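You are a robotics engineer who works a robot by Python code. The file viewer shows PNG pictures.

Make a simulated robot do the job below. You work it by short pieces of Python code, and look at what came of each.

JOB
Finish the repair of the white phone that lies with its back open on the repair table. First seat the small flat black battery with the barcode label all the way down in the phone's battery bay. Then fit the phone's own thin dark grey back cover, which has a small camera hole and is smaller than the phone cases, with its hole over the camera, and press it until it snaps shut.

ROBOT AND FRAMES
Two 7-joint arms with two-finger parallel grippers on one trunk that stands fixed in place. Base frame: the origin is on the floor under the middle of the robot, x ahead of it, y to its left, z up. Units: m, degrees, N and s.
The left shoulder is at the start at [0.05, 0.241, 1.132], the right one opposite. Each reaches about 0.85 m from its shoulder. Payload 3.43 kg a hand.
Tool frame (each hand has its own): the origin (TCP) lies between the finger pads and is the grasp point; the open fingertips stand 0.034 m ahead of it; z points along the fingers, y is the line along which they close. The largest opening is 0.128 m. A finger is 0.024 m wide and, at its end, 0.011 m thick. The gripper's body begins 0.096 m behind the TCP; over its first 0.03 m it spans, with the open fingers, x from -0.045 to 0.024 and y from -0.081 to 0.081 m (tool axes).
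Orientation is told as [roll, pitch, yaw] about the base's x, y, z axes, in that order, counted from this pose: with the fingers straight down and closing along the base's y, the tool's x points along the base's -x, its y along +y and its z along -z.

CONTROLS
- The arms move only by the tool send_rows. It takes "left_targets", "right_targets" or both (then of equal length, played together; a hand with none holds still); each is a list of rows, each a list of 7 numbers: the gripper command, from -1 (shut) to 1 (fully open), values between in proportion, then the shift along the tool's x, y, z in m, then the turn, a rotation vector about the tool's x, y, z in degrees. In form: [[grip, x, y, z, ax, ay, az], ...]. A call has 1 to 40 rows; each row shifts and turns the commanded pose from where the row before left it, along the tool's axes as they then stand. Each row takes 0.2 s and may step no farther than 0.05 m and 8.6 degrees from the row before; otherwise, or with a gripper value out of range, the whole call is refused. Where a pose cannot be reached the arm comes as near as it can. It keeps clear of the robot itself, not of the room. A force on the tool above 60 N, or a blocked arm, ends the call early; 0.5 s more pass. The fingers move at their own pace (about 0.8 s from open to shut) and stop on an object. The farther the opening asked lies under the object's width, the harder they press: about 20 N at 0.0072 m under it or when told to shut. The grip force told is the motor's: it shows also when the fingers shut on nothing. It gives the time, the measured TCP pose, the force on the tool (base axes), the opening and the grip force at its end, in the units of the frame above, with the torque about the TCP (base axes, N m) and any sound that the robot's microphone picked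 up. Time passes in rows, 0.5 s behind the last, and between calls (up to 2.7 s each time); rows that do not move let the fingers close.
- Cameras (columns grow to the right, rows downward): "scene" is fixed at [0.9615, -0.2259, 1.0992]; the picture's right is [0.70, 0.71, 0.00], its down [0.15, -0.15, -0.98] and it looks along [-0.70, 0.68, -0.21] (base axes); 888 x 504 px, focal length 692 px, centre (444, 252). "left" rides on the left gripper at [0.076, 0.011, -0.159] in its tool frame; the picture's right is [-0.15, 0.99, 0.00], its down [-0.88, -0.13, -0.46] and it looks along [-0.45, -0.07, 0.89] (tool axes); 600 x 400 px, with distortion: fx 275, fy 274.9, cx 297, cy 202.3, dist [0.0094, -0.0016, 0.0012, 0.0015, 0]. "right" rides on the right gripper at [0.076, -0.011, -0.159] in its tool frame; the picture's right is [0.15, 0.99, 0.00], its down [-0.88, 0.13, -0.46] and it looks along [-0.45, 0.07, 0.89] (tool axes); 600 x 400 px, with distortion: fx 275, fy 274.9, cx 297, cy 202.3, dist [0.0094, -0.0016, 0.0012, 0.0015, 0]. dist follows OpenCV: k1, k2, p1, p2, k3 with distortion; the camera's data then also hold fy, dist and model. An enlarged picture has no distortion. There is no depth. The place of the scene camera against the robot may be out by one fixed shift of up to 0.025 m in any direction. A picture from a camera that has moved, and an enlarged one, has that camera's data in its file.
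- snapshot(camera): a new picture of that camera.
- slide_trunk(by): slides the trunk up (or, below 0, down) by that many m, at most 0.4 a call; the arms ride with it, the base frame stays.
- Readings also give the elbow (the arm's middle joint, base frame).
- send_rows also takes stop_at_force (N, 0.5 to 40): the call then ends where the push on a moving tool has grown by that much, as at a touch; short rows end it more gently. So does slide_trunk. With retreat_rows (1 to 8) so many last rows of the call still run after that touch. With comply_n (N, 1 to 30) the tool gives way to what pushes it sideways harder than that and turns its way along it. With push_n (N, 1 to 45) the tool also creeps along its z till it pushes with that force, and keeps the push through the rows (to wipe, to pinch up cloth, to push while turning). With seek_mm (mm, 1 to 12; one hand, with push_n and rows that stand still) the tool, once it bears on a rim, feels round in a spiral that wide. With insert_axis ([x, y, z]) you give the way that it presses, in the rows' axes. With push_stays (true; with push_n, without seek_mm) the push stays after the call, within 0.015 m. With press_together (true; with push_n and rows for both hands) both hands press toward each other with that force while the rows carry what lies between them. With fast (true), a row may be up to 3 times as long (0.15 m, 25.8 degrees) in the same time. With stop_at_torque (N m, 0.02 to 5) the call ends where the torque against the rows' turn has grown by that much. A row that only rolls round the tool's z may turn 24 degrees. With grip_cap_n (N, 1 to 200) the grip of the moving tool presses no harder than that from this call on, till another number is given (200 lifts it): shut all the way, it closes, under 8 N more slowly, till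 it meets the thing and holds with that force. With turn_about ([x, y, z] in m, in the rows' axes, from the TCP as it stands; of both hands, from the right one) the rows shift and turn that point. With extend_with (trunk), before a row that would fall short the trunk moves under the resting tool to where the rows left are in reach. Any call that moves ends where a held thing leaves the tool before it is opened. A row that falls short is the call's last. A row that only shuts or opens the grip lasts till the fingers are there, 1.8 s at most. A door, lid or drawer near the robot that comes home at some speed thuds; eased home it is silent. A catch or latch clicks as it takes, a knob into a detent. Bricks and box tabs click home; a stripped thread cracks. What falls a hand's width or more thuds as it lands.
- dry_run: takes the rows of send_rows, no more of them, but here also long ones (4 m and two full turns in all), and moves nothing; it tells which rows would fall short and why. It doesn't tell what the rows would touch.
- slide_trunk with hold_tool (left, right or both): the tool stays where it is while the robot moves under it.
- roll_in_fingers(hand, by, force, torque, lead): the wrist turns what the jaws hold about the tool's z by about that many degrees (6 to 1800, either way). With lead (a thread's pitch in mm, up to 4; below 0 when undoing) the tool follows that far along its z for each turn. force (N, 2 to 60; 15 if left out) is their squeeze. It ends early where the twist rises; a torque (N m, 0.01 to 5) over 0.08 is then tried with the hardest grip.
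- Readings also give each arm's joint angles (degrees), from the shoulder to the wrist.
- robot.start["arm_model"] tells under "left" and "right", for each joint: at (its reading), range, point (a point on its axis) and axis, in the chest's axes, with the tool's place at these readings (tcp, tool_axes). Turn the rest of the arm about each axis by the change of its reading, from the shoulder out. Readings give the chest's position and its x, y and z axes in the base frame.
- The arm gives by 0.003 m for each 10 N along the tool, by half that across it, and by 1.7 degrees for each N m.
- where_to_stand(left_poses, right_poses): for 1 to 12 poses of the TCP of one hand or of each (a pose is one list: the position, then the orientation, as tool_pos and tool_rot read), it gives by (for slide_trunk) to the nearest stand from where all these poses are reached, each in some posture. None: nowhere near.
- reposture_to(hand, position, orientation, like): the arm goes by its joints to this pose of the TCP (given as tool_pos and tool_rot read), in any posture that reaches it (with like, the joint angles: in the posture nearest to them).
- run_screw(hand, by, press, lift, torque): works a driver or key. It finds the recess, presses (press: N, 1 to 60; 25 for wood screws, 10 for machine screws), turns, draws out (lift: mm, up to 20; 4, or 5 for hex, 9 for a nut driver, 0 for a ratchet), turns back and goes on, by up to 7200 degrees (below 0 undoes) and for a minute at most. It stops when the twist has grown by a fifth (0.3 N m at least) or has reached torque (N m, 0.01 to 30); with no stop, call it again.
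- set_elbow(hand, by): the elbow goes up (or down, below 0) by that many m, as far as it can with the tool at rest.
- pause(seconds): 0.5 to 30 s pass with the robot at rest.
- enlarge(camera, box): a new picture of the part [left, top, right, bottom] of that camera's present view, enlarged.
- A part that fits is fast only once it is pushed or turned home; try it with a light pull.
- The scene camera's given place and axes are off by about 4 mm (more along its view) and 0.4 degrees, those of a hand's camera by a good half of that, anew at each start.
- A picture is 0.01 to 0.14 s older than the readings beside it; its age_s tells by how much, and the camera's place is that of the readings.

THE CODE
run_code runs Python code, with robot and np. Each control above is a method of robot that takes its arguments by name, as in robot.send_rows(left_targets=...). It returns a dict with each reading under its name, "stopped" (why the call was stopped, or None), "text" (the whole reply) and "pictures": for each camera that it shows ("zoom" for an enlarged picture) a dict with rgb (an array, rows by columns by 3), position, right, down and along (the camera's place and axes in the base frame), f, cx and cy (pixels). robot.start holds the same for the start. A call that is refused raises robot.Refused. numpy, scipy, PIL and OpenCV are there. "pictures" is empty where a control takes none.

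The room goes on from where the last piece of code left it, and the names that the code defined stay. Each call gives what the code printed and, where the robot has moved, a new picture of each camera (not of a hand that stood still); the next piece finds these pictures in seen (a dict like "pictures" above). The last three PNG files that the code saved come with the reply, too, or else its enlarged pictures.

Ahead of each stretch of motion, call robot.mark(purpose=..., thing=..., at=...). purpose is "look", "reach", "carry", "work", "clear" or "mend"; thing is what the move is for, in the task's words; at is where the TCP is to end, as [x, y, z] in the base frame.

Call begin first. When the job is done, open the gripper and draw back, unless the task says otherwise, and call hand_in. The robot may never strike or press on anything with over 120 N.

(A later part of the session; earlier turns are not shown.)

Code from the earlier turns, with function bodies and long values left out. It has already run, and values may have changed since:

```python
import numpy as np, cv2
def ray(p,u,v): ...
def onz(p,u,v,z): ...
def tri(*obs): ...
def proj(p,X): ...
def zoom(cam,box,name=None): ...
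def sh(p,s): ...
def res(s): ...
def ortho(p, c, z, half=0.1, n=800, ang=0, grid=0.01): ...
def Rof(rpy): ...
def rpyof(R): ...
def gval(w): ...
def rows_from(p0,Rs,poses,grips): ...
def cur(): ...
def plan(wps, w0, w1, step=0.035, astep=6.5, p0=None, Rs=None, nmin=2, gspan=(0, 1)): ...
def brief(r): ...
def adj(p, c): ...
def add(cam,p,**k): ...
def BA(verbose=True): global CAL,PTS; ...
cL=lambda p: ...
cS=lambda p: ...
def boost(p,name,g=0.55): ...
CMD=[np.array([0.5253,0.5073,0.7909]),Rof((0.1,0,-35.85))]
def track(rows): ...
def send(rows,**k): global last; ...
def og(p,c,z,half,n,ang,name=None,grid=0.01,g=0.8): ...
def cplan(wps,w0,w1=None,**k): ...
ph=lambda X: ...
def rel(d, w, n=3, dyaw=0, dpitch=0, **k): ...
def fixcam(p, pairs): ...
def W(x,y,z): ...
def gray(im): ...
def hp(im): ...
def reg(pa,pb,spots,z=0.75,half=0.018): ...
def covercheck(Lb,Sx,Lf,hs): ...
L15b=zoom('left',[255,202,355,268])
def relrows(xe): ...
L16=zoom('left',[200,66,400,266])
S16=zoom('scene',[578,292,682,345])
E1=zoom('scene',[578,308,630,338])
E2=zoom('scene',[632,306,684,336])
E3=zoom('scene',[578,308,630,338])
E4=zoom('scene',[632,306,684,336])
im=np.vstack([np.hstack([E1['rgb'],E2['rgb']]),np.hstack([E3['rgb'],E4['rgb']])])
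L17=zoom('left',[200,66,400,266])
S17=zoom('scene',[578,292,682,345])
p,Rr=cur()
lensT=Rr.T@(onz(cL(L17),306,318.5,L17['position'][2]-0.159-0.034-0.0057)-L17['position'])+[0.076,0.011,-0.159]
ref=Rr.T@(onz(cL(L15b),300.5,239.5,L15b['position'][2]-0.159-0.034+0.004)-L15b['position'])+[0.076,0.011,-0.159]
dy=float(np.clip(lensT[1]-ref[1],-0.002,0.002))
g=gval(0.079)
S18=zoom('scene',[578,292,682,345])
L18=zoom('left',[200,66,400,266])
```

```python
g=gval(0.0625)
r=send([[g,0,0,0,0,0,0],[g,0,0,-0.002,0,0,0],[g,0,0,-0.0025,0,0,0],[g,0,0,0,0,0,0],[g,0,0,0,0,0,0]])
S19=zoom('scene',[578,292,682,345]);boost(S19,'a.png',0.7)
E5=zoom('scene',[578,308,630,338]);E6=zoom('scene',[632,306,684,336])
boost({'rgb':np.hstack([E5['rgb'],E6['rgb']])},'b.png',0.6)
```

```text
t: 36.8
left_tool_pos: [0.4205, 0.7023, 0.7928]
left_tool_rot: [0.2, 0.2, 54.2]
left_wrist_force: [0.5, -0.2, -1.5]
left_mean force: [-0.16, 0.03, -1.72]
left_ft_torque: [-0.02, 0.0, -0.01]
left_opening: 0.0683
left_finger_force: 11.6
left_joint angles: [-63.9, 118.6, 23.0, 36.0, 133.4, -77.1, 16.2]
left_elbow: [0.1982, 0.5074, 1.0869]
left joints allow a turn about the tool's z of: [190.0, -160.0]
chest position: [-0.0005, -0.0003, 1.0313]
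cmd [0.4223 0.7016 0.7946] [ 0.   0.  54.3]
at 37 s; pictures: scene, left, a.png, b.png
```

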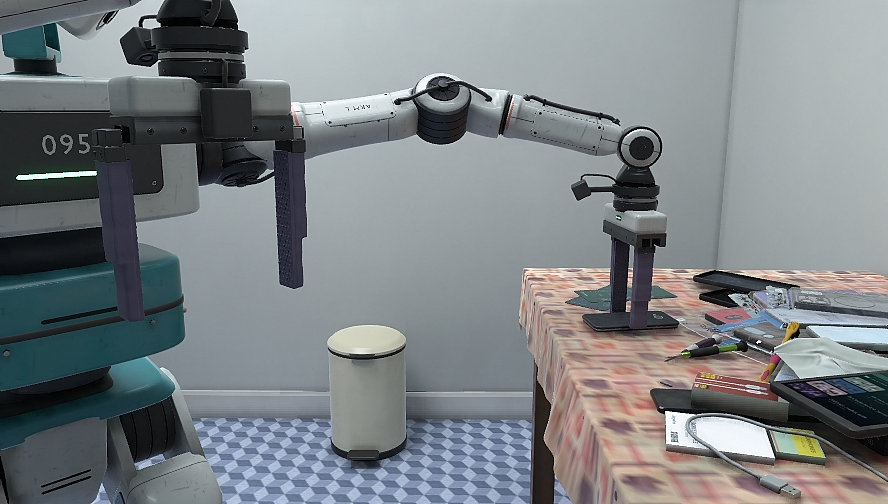

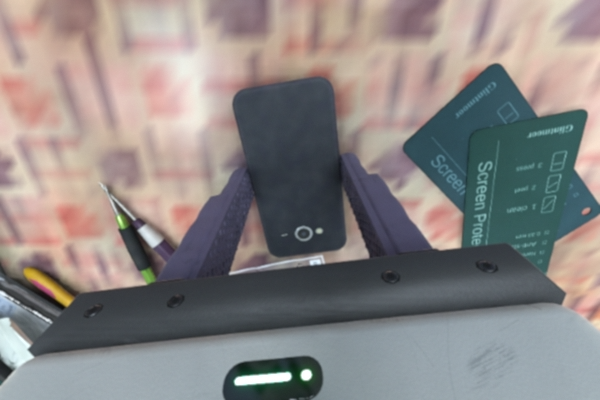

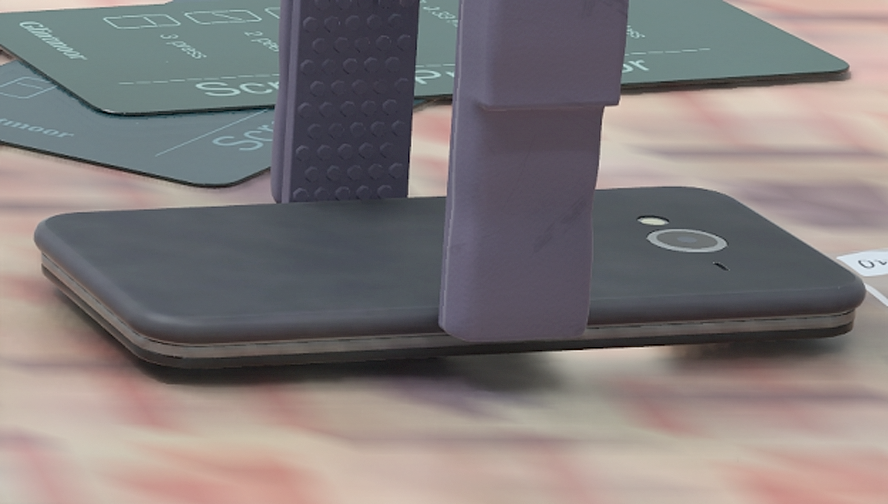

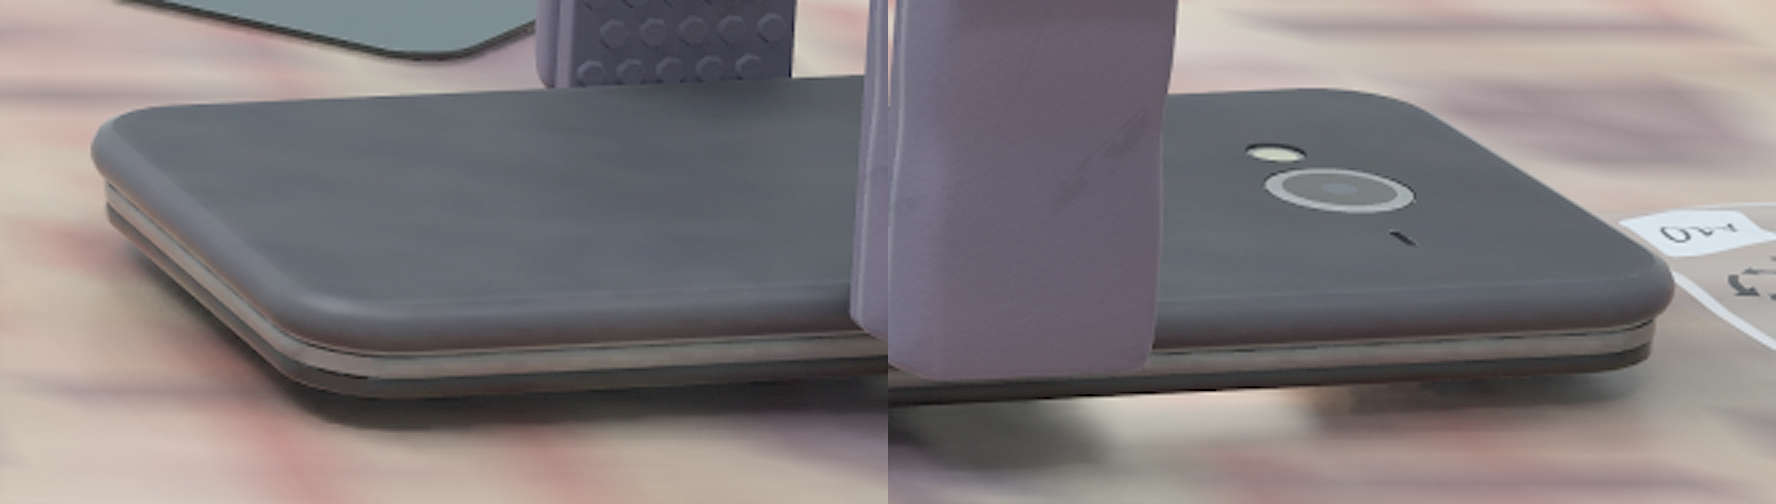

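```python
robot.mark(purpose='carry',thing='white phone',at=[0.421,0.702,0.788])
g=gval(0.0625)
r=send([[g,0,0,0.0022,0,0,0],[g,0,0,0.0016,0,0,0],[g,0,0,0.0008,0,0,0]])
c=ph(CMD[0]);end=W(-85,-5,0.89)
rows=[[gval(0.085),0,0,0,0,0,0]]+cplan([(W(c[0]-4,c[1],0.815),(0,0,54.3)),(end,(0,0,54.3))],0.085,0.128,step=0.028,gspan=(0.2,0.9))
d=robot.dry_run(left_targets=rows);print(d['text'])
if d['text'].startswith('every row'):
    robot.mark(purpose='clear',thing='white phone',at=[float(x) for x in end])
    r=send(rows)
S20=zoom('scene',[578,292,682,345]);boost(S20,'a.png',0.7)
L20=zoom('left',[215,130,385,265]);boost(L20,'b.png',0.7)
```

```text
t: 37.7
left_tool_pos: [0.4209, 0.7026, 0.7917]
left_tool_rot: [0.2, 0.2, 54.2]
left_wrist_force: [-0.6, -0.5, 0.4]
left_ft_torque: [-0.01, 0.05, -0.02]
left_opening: 0.0683
left_finger_force: 12.4
left_joint angles: [-64.6, 118.7, 23.3, 35.8, 133.7, -76.7, 16.1]
left_elbow: [0.1985, 0.5094, 1.078]
left joints allow a turn about the tool's z of: [190.0, -160.0]
chest position: [-0.0006, -0.0004, 1.0314]
cmd [0.4223 0.7016 0.79  ] [ 0.   0.  54.3]
every row is in reach
t: 40.4
left_tool_pos: [0.3771, 0.6322, 0.8894]
left_tool_rot: [0.2, 0.0, 54.2]
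left_wrist_force: [0.1, 0.6, 0.2]
left_ft_torque: [0.01, -0.06, 0.0]
left_opening: 0.1281
left_finger_force: 0.0
left_joint angles: [-12.9, 110.0, 3.8, 71.6, 111.5, -87.3, 38.2]
left_elbow: [0.0931, 0.5318, 1.1325]
left joints allow a turn about the tool's z of: [210.0, -150.0]
chest position: [-0.0006, -0.0004, 1.0315]
cmd [0.3761 0.6343 0.89  ] [ 0.   0.  54.3]
at 40 s; pictures: scene, left, a.png, b.png
```

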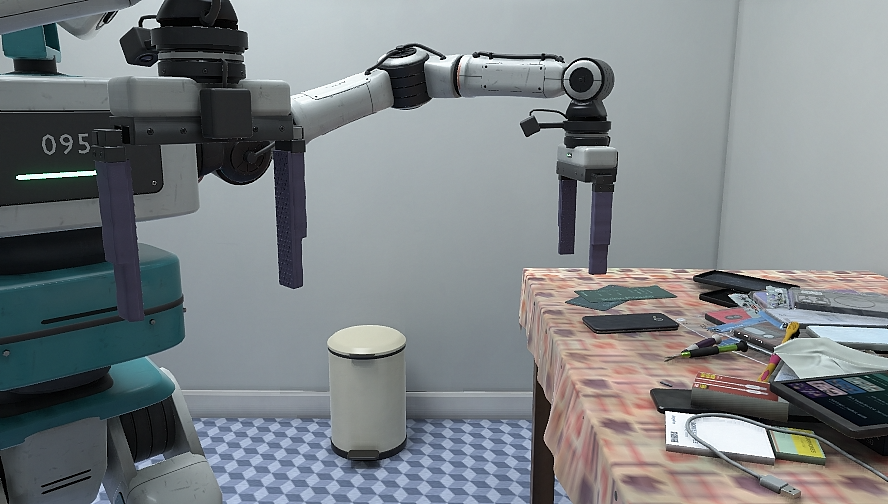

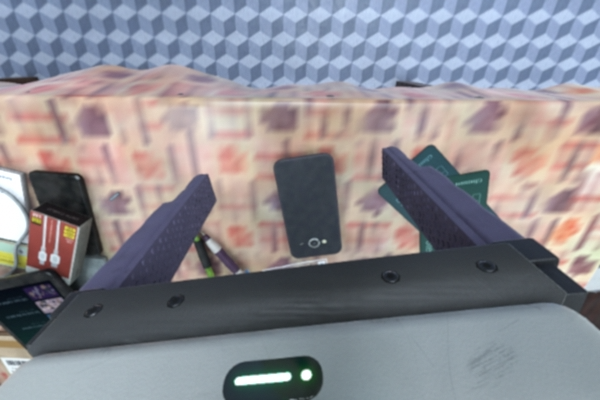

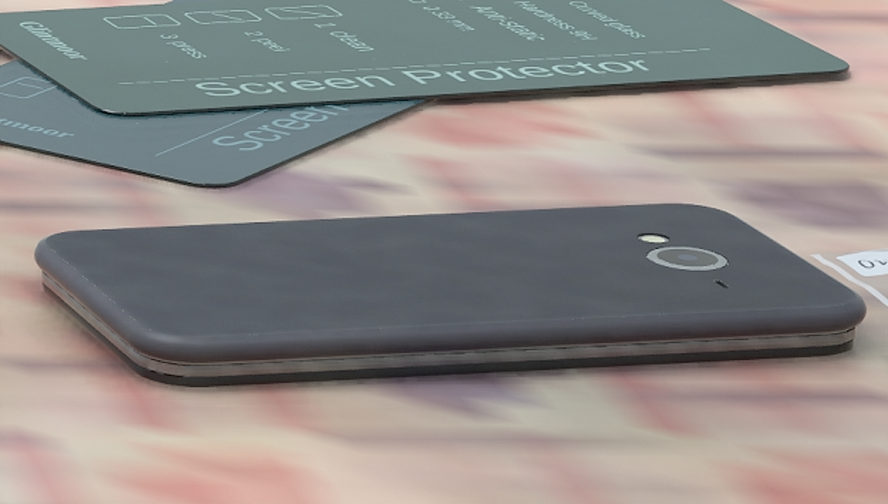

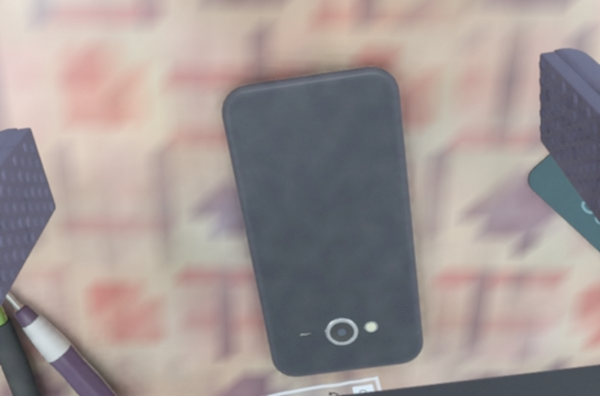

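Request:
hand_in()

```text
Handed in.
```

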